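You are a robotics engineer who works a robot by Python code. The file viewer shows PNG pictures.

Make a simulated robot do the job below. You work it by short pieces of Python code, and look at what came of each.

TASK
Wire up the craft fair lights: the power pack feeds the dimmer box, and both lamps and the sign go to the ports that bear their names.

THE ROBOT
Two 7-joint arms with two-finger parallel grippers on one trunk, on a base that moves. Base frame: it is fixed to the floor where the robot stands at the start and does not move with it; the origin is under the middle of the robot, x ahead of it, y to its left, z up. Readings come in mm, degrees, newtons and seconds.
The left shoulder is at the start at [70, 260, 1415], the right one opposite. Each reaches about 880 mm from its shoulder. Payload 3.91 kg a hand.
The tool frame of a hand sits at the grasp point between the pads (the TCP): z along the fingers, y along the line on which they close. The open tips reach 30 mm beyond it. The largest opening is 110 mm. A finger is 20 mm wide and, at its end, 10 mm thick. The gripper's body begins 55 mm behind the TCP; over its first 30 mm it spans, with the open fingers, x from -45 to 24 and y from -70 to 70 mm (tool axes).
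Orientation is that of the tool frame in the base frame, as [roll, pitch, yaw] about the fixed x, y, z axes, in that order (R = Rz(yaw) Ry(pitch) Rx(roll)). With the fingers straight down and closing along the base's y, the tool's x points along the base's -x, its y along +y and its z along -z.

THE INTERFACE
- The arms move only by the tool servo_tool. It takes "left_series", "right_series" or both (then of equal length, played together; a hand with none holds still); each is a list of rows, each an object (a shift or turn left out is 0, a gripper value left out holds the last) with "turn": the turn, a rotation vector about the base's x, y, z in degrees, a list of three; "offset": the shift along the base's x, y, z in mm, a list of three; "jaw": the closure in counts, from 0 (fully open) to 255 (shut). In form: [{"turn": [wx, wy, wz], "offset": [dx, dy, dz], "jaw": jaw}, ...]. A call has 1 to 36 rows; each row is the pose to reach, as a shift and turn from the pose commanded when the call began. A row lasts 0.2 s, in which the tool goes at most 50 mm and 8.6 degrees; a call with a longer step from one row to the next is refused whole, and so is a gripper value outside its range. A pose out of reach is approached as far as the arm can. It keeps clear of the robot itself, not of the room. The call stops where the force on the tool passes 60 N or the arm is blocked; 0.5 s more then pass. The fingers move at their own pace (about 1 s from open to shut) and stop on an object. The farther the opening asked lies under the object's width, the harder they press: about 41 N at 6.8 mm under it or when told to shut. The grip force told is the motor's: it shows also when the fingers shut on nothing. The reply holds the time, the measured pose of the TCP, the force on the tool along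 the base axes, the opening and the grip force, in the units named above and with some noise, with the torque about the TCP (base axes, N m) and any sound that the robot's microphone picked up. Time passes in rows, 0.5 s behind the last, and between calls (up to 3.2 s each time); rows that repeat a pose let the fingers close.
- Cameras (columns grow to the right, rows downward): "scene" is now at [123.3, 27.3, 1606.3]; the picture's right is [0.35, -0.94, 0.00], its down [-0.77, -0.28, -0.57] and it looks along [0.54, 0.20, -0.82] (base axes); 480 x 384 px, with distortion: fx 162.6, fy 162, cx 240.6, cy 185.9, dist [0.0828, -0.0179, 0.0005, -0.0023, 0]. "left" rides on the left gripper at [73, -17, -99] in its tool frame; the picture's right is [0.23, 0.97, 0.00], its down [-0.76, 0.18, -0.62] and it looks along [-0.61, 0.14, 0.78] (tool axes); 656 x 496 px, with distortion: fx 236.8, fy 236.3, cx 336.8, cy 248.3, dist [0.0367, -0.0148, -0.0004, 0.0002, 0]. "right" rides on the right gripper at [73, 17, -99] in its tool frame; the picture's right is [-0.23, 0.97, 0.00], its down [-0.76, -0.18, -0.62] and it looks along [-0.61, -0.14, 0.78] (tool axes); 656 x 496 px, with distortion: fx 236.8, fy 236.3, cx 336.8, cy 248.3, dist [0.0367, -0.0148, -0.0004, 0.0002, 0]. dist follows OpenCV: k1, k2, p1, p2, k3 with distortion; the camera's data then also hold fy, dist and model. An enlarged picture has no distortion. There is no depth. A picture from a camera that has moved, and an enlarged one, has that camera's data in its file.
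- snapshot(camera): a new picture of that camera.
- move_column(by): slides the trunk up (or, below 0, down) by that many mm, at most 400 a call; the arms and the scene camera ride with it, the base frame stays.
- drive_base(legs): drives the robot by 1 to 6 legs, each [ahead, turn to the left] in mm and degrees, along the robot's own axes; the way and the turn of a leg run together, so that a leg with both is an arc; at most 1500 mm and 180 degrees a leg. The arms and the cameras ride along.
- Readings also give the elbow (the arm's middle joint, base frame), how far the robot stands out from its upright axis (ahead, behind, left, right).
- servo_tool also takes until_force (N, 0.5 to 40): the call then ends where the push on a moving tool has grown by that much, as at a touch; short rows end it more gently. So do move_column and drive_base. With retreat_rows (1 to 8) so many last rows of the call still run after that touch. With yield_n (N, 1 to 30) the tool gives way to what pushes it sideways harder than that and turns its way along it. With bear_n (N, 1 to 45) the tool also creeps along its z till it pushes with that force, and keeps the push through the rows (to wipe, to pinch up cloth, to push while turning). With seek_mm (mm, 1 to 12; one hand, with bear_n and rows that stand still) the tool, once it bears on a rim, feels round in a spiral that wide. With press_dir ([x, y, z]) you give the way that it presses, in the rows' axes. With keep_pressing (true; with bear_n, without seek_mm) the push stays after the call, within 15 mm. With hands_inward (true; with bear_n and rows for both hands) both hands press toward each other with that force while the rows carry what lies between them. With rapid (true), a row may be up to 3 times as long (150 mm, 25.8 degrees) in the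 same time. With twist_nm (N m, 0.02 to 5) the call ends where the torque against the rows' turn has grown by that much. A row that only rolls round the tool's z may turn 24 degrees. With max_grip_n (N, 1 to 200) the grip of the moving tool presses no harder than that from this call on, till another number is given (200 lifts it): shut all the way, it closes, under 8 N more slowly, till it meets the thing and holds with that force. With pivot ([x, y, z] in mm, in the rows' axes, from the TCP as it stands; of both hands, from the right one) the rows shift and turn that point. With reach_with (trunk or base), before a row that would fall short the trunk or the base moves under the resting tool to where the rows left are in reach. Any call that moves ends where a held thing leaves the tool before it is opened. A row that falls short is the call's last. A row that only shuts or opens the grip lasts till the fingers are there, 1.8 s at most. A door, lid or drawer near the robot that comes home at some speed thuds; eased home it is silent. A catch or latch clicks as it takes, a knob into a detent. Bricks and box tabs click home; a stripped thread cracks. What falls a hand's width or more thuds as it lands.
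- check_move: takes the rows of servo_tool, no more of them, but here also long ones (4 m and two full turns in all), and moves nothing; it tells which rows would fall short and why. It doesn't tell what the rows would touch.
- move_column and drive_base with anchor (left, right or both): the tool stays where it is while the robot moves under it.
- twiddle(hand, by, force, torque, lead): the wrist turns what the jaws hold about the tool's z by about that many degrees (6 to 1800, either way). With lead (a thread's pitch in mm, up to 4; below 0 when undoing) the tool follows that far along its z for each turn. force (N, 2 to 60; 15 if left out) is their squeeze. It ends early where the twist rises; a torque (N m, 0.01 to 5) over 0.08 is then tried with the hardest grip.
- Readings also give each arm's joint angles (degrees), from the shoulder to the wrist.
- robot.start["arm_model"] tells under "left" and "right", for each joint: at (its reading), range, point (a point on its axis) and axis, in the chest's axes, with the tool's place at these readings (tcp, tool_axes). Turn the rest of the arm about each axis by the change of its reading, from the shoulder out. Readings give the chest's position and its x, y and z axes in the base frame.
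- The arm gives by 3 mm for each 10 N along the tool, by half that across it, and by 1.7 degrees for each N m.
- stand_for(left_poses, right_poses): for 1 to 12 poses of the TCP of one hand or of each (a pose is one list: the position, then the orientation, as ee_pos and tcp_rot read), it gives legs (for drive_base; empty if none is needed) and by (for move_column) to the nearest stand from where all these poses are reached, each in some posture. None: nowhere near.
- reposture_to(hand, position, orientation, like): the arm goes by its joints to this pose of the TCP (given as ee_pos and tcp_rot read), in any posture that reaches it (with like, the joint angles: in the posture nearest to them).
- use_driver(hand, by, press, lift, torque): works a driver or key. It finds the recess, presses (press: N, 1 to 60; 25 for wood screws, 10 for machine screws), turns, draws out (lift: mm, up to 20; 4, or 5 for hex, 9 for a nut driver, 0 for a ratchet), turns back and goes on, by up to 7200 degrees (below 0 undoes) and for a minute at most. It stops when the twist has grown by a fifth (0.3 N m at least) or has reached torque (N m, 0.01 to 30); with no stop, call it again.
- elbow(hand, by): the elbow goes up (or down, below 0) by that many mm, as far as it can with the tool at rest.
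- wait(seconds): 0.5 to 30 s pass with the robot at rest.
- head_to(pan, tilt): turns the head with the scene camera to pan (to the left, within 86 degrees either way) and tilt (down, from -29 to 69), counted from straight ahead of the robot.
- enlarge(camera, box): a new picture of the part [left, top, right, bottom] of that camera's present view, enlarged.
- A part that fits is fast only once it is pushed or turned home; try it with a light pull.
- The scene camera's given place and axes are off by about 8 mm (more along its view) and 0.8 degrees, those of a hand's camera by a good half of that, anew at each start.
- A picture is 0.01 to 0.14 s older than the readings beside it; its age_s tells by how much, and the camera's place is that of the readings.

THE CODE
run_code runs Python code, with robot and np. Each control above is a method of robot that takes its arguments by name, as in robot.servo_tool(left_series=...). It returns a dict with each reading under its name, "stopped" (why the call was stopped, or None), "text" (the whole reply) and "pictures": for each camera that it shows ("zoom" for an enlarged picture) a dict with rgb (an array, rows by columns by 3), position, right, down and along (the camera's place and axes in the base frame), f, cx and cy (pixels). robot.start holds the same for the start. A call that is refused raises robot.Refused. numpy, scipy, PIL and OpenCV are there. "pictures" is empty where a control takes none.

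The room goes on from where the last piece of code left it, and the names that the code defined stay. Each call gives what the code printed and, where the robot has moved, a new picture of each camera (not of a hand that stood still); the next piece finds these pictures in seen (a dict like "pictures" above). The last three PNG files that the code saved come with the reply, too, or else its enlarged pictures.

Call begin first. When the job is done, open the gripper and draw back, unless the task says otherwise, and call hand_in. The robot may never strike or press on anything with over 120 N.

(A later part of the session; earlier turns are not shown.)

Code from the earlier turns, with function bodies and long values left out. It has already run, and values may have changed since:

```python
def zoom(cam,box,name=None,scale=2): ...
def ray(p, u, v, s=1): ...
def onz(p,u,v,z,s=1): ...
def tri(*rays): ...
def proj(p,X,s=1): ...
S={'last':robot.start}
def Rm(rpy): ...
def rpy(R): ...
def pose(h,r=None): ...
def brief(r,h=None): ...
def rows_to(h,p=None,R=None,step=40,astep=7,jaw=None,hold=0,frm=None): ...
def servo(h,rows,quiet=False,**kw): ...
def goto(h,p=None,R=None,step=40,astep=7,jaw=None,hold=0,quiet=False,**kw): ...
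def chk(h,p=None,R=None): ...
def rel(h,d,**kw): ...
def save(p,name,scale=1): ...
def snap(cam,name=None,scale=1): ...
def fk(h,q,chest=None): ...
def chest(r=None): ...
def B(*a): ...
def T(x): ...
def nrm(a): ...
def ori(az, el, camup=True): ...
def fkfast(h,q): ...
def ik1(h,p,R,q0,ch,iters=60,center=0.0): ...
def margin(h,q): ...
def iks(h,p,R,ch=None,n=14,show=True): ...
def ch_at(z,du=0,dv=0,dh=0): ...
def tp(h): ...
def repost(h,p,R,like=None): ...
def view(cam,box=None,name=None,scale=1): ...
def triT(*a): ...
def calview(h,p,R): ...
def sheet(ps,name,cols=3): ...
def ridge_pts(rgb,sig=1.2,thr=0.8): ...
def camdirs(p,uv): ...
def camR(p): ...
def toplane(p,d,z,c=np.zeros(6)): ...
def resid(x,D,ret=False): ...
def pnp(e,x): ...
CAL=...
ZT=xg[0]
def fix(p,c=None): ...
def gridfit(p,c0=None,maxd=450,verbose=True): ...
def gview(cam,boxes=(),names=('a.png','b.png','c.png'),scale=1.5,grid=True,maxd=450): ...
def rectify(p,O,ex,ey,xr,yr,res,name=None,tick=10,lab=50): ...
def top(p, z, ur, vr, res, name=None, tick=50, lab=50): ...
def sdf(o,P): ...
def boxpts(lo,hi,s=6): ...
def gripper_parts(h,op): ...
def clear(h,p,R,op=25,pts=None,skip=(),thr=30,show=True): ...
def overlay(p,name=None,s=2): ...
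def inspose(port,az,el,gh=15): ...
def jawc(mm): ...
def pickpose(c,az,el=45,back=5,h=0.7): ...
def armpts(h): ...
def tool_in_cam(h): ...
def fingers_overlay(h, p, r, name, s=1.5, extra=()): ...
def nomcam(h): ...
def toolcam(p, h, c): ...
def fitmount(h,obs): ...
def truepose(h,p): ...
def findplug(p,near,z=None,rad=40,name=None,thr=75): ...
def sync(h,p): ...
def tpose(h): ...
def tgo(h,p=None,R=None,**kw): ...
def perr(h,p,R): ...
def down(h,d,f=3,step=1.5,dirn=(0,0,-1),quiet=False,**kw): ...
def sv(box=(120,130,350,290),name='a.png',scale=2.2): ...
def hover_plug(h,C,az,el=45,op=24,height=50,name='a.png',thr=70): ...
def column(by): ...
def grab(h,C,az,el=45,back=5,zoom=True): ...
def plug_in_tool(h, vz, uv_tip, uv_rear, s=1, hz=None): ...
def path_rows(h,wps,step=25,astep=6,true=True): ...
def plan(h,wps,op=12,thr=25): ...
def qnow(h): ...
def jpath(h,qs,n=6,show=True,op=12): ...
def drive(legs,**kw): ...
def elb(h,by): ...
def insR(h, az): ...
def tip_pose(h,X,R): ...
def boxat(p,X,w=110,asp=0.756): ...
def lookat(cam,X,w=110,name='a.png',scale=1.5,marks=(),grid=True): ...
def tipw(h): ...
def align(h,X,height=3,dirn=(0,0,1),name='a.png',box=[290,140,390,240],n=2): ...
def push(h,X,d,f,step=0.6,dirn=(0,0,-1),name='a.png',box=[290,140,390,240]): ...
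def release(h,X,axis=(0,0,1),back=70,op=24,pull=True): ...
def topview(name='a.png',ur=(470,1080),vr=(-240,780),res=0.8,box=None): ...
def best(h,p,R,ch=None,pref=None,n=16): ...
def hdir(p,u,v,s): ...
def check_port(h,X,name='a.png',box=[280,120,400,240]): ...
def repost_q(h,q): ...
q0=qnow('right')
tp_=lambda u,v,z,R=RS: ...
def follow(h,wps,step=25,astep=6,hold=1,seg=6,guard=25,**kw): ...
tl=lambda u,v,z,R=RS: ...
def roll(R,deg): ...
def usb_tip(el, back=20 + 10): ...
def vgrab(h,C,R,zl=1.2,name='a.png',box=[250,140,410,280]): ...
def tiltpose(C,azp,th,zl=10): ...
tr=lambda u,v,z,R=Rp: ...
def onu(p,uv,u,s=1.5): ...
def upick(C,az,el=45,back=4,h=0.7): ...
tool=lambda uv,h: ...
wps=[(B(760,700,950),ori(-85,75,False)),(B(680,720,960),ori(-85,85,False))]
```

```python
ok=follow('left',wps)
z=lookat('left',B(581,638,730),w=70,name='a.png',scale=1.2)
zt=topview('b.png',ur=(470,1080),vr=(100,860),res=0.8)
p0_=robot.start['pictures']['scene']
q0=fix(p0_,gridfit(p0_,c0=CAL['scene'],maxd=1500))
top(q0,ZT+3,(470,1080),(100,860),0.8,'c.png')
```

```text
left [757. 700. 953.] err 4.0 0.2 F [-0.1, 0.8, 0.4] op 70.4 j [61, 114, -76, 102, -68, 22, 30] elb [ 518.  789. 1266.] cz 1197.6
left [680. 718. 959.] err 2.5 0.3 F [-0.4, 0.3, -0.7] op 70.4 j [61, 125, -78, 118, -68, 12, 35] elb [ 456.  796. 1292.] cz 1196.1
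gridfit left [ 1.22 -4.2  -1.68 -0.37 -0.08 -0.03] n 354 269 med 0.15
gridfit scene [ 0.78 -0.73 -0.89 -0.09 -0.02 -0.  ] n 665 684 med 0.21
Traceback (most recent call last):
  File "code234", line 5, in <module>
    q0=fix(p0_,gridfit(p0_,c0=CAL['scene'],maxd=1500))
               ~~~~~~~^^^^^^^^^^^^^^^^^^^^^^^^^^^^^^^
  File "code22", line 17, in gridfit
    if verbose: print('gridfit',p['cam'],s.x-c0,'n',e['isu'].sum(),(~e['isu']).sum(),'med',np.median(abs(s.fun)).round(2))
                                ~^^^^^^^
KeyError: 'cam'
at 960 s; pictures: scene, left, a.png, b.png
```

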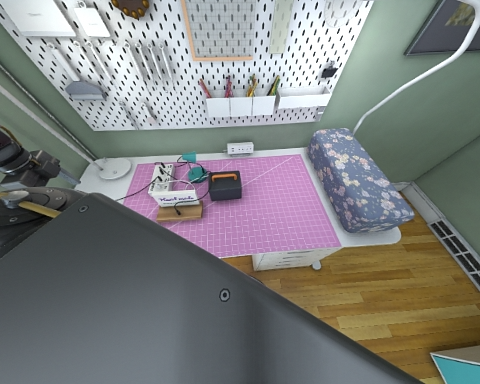

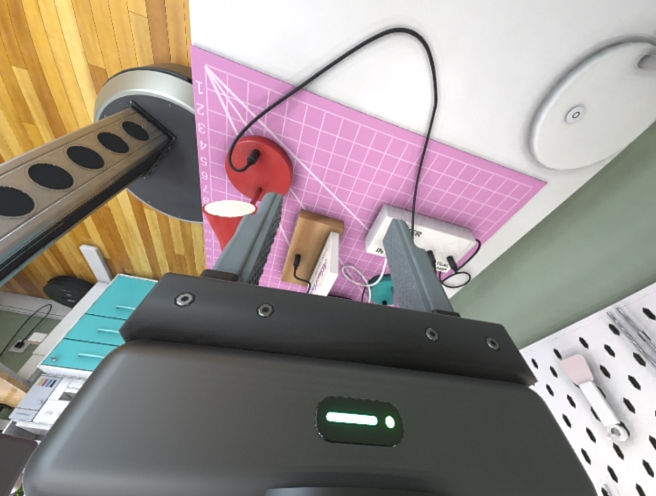

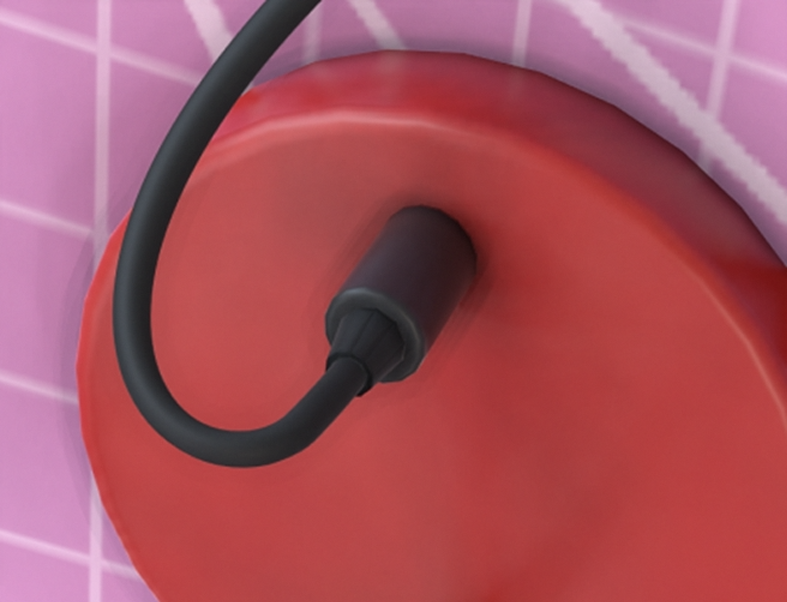

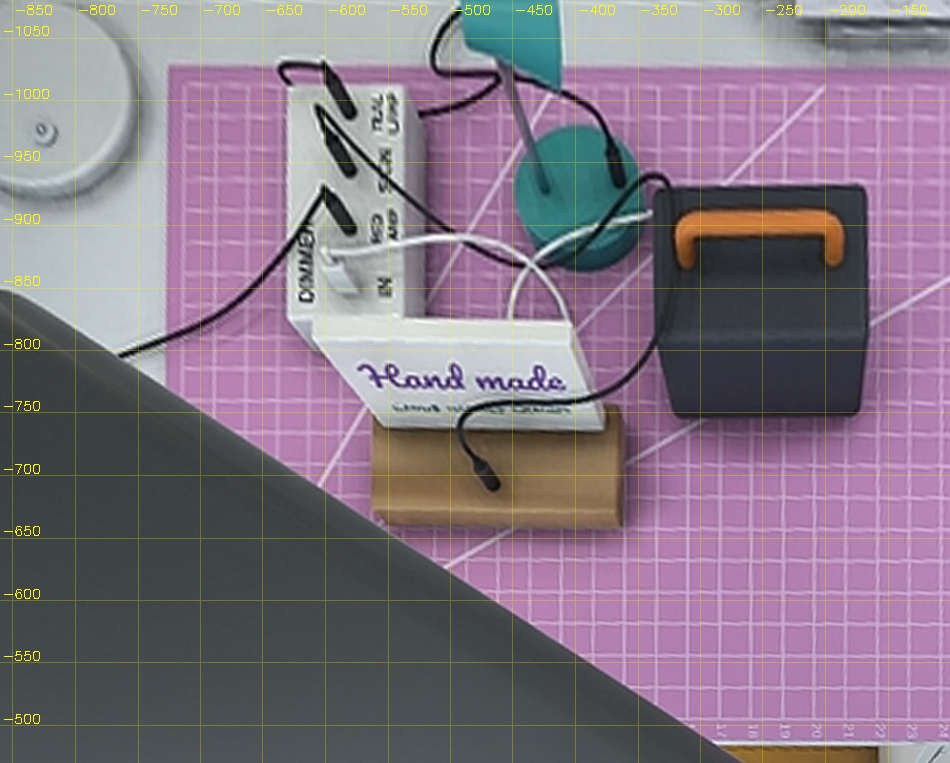

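```python
p0_=dict(robot.start['pictures']['scene']);p0_['cam']='scene'
q0=fix(p0_,gridfit(p0_,c0=CAL['scene'],maxd=1500))
top(q0,ZT+3,(470,1080),(100,860),0.8,'c.png')
r=robot.servo_tool(left_series=[{'jaw':0}]*3,right_series=[{'jaw':0}]*3);S['last']=r
print(r['left_opening'],r['right_opening'],r['left_force'],r['right_force'],[l for l in r['text'].split('\n') if 'heard' in l])
for h in ('left','right'): clear(h,*tpose(h),op=110,pts=np.array(armpts(h)),thr=120)
```

```text
gridfit scene [ 0.96  0.39  7.99 -0.12  0.04 -0.06] n 14 25 med 0.48
110.3 110.0 [-0.4, 0.1, -0.2] [-0.3, 0.6, -0.4] []
   clear [(102.2, 'finger', 'redshade')]
   clear []
at 962 s; pictures: scene, right, left, c.png
```

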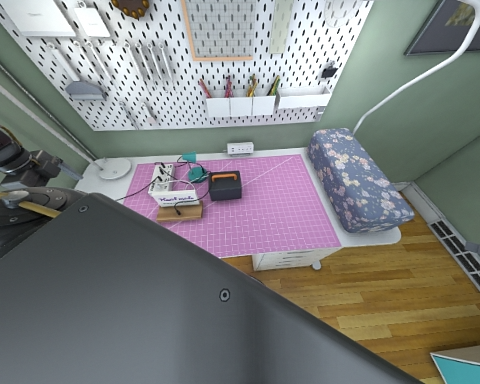

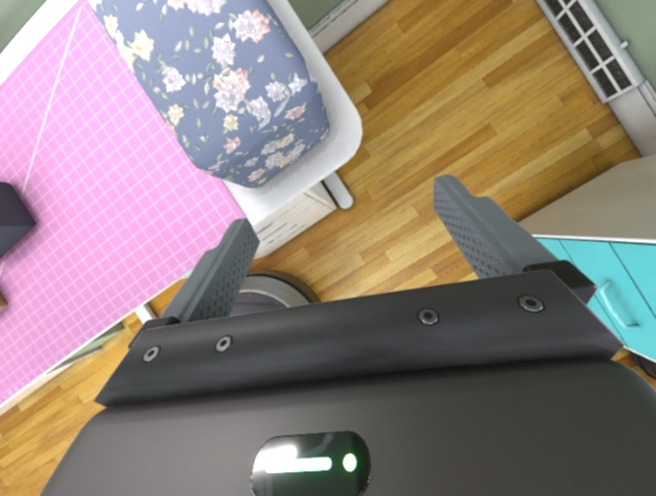

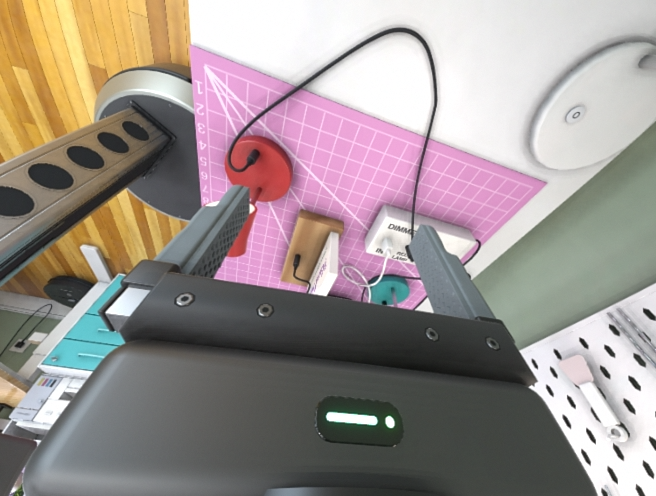

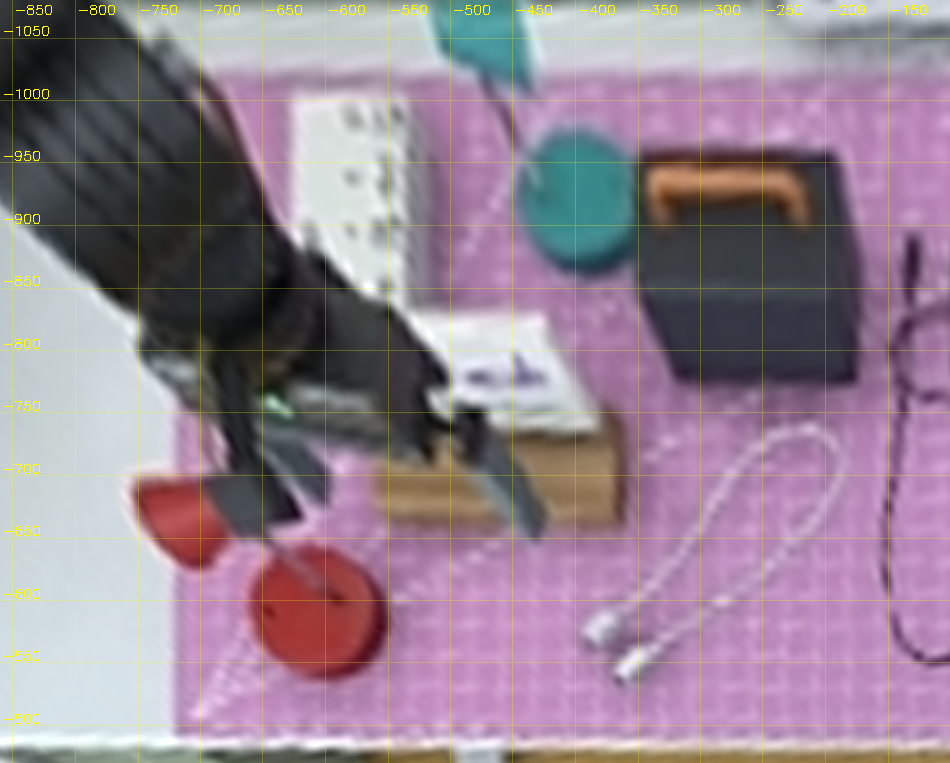

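```python
wps=[(B(680,720,1030),ori(-80,72,False))]
plan('left',wps,op=110,thr=80)
```

```text
every row is in reach
  path clear [] of 3
at 962 s; pictures: scene
```

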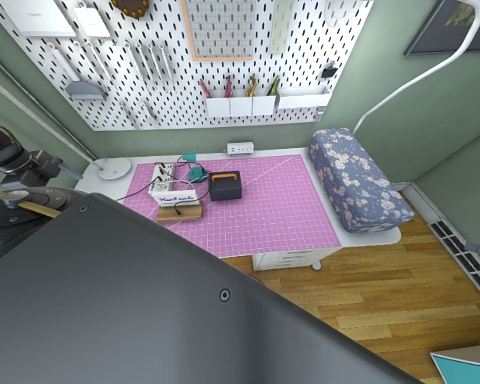

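```python
ok=follow('left',wps)
r=robot.wait(seconds=4);print([l for l in r['text'].split('\n') if 'heard' in l])
z=view('scene',[135,140,255,236],'a.png',2)
```

```text
left [ 678.  721. 1031.] err 3.1 0.6 F [0.1, 0.2, 1.5] op 110.3 j [59, 132, -70, 112, -68, 32, 33] elb [ 419.  789. 1323.] cz 1194.8
[]
at 967 s; pictures: scene, left, a.png
```

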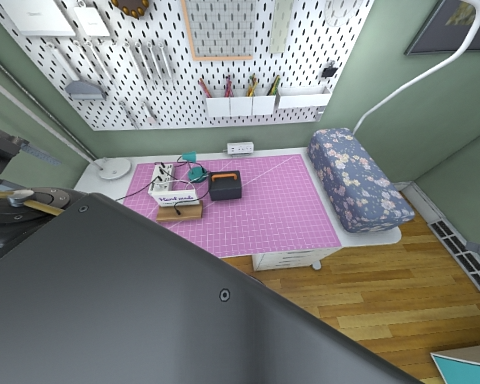

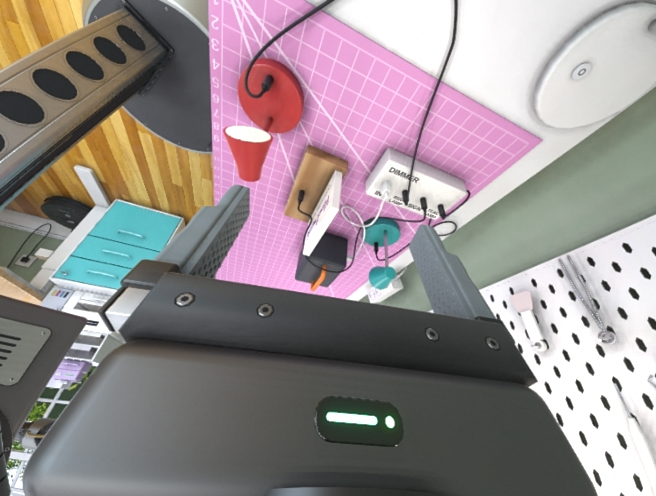

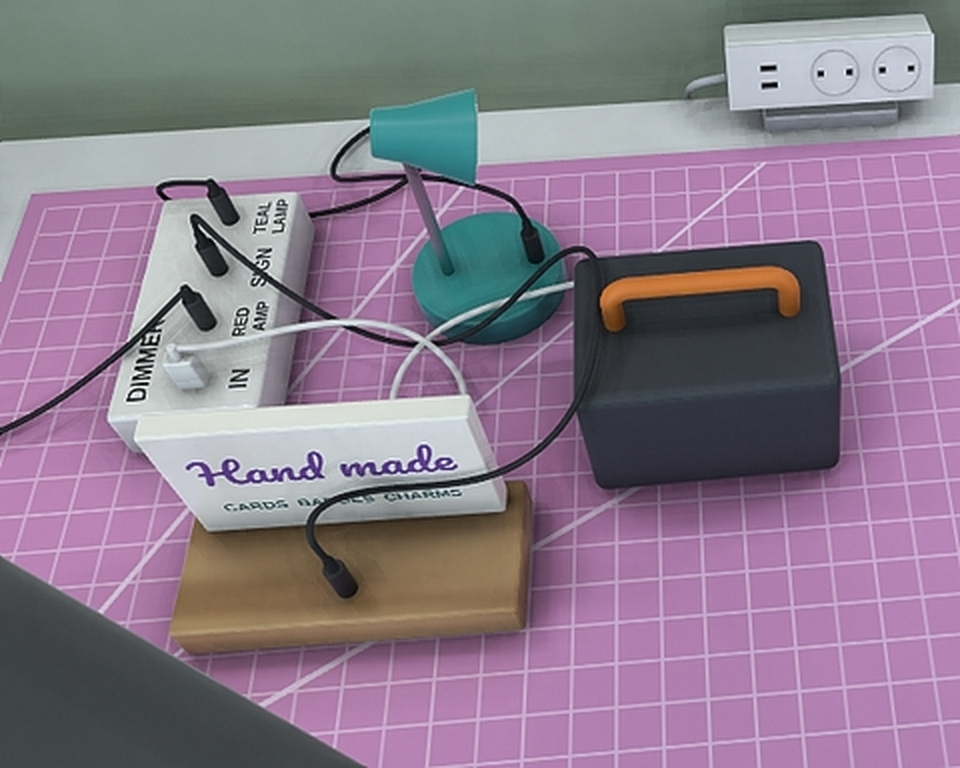

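Request:
hand_in()

```text
Handed in.
```

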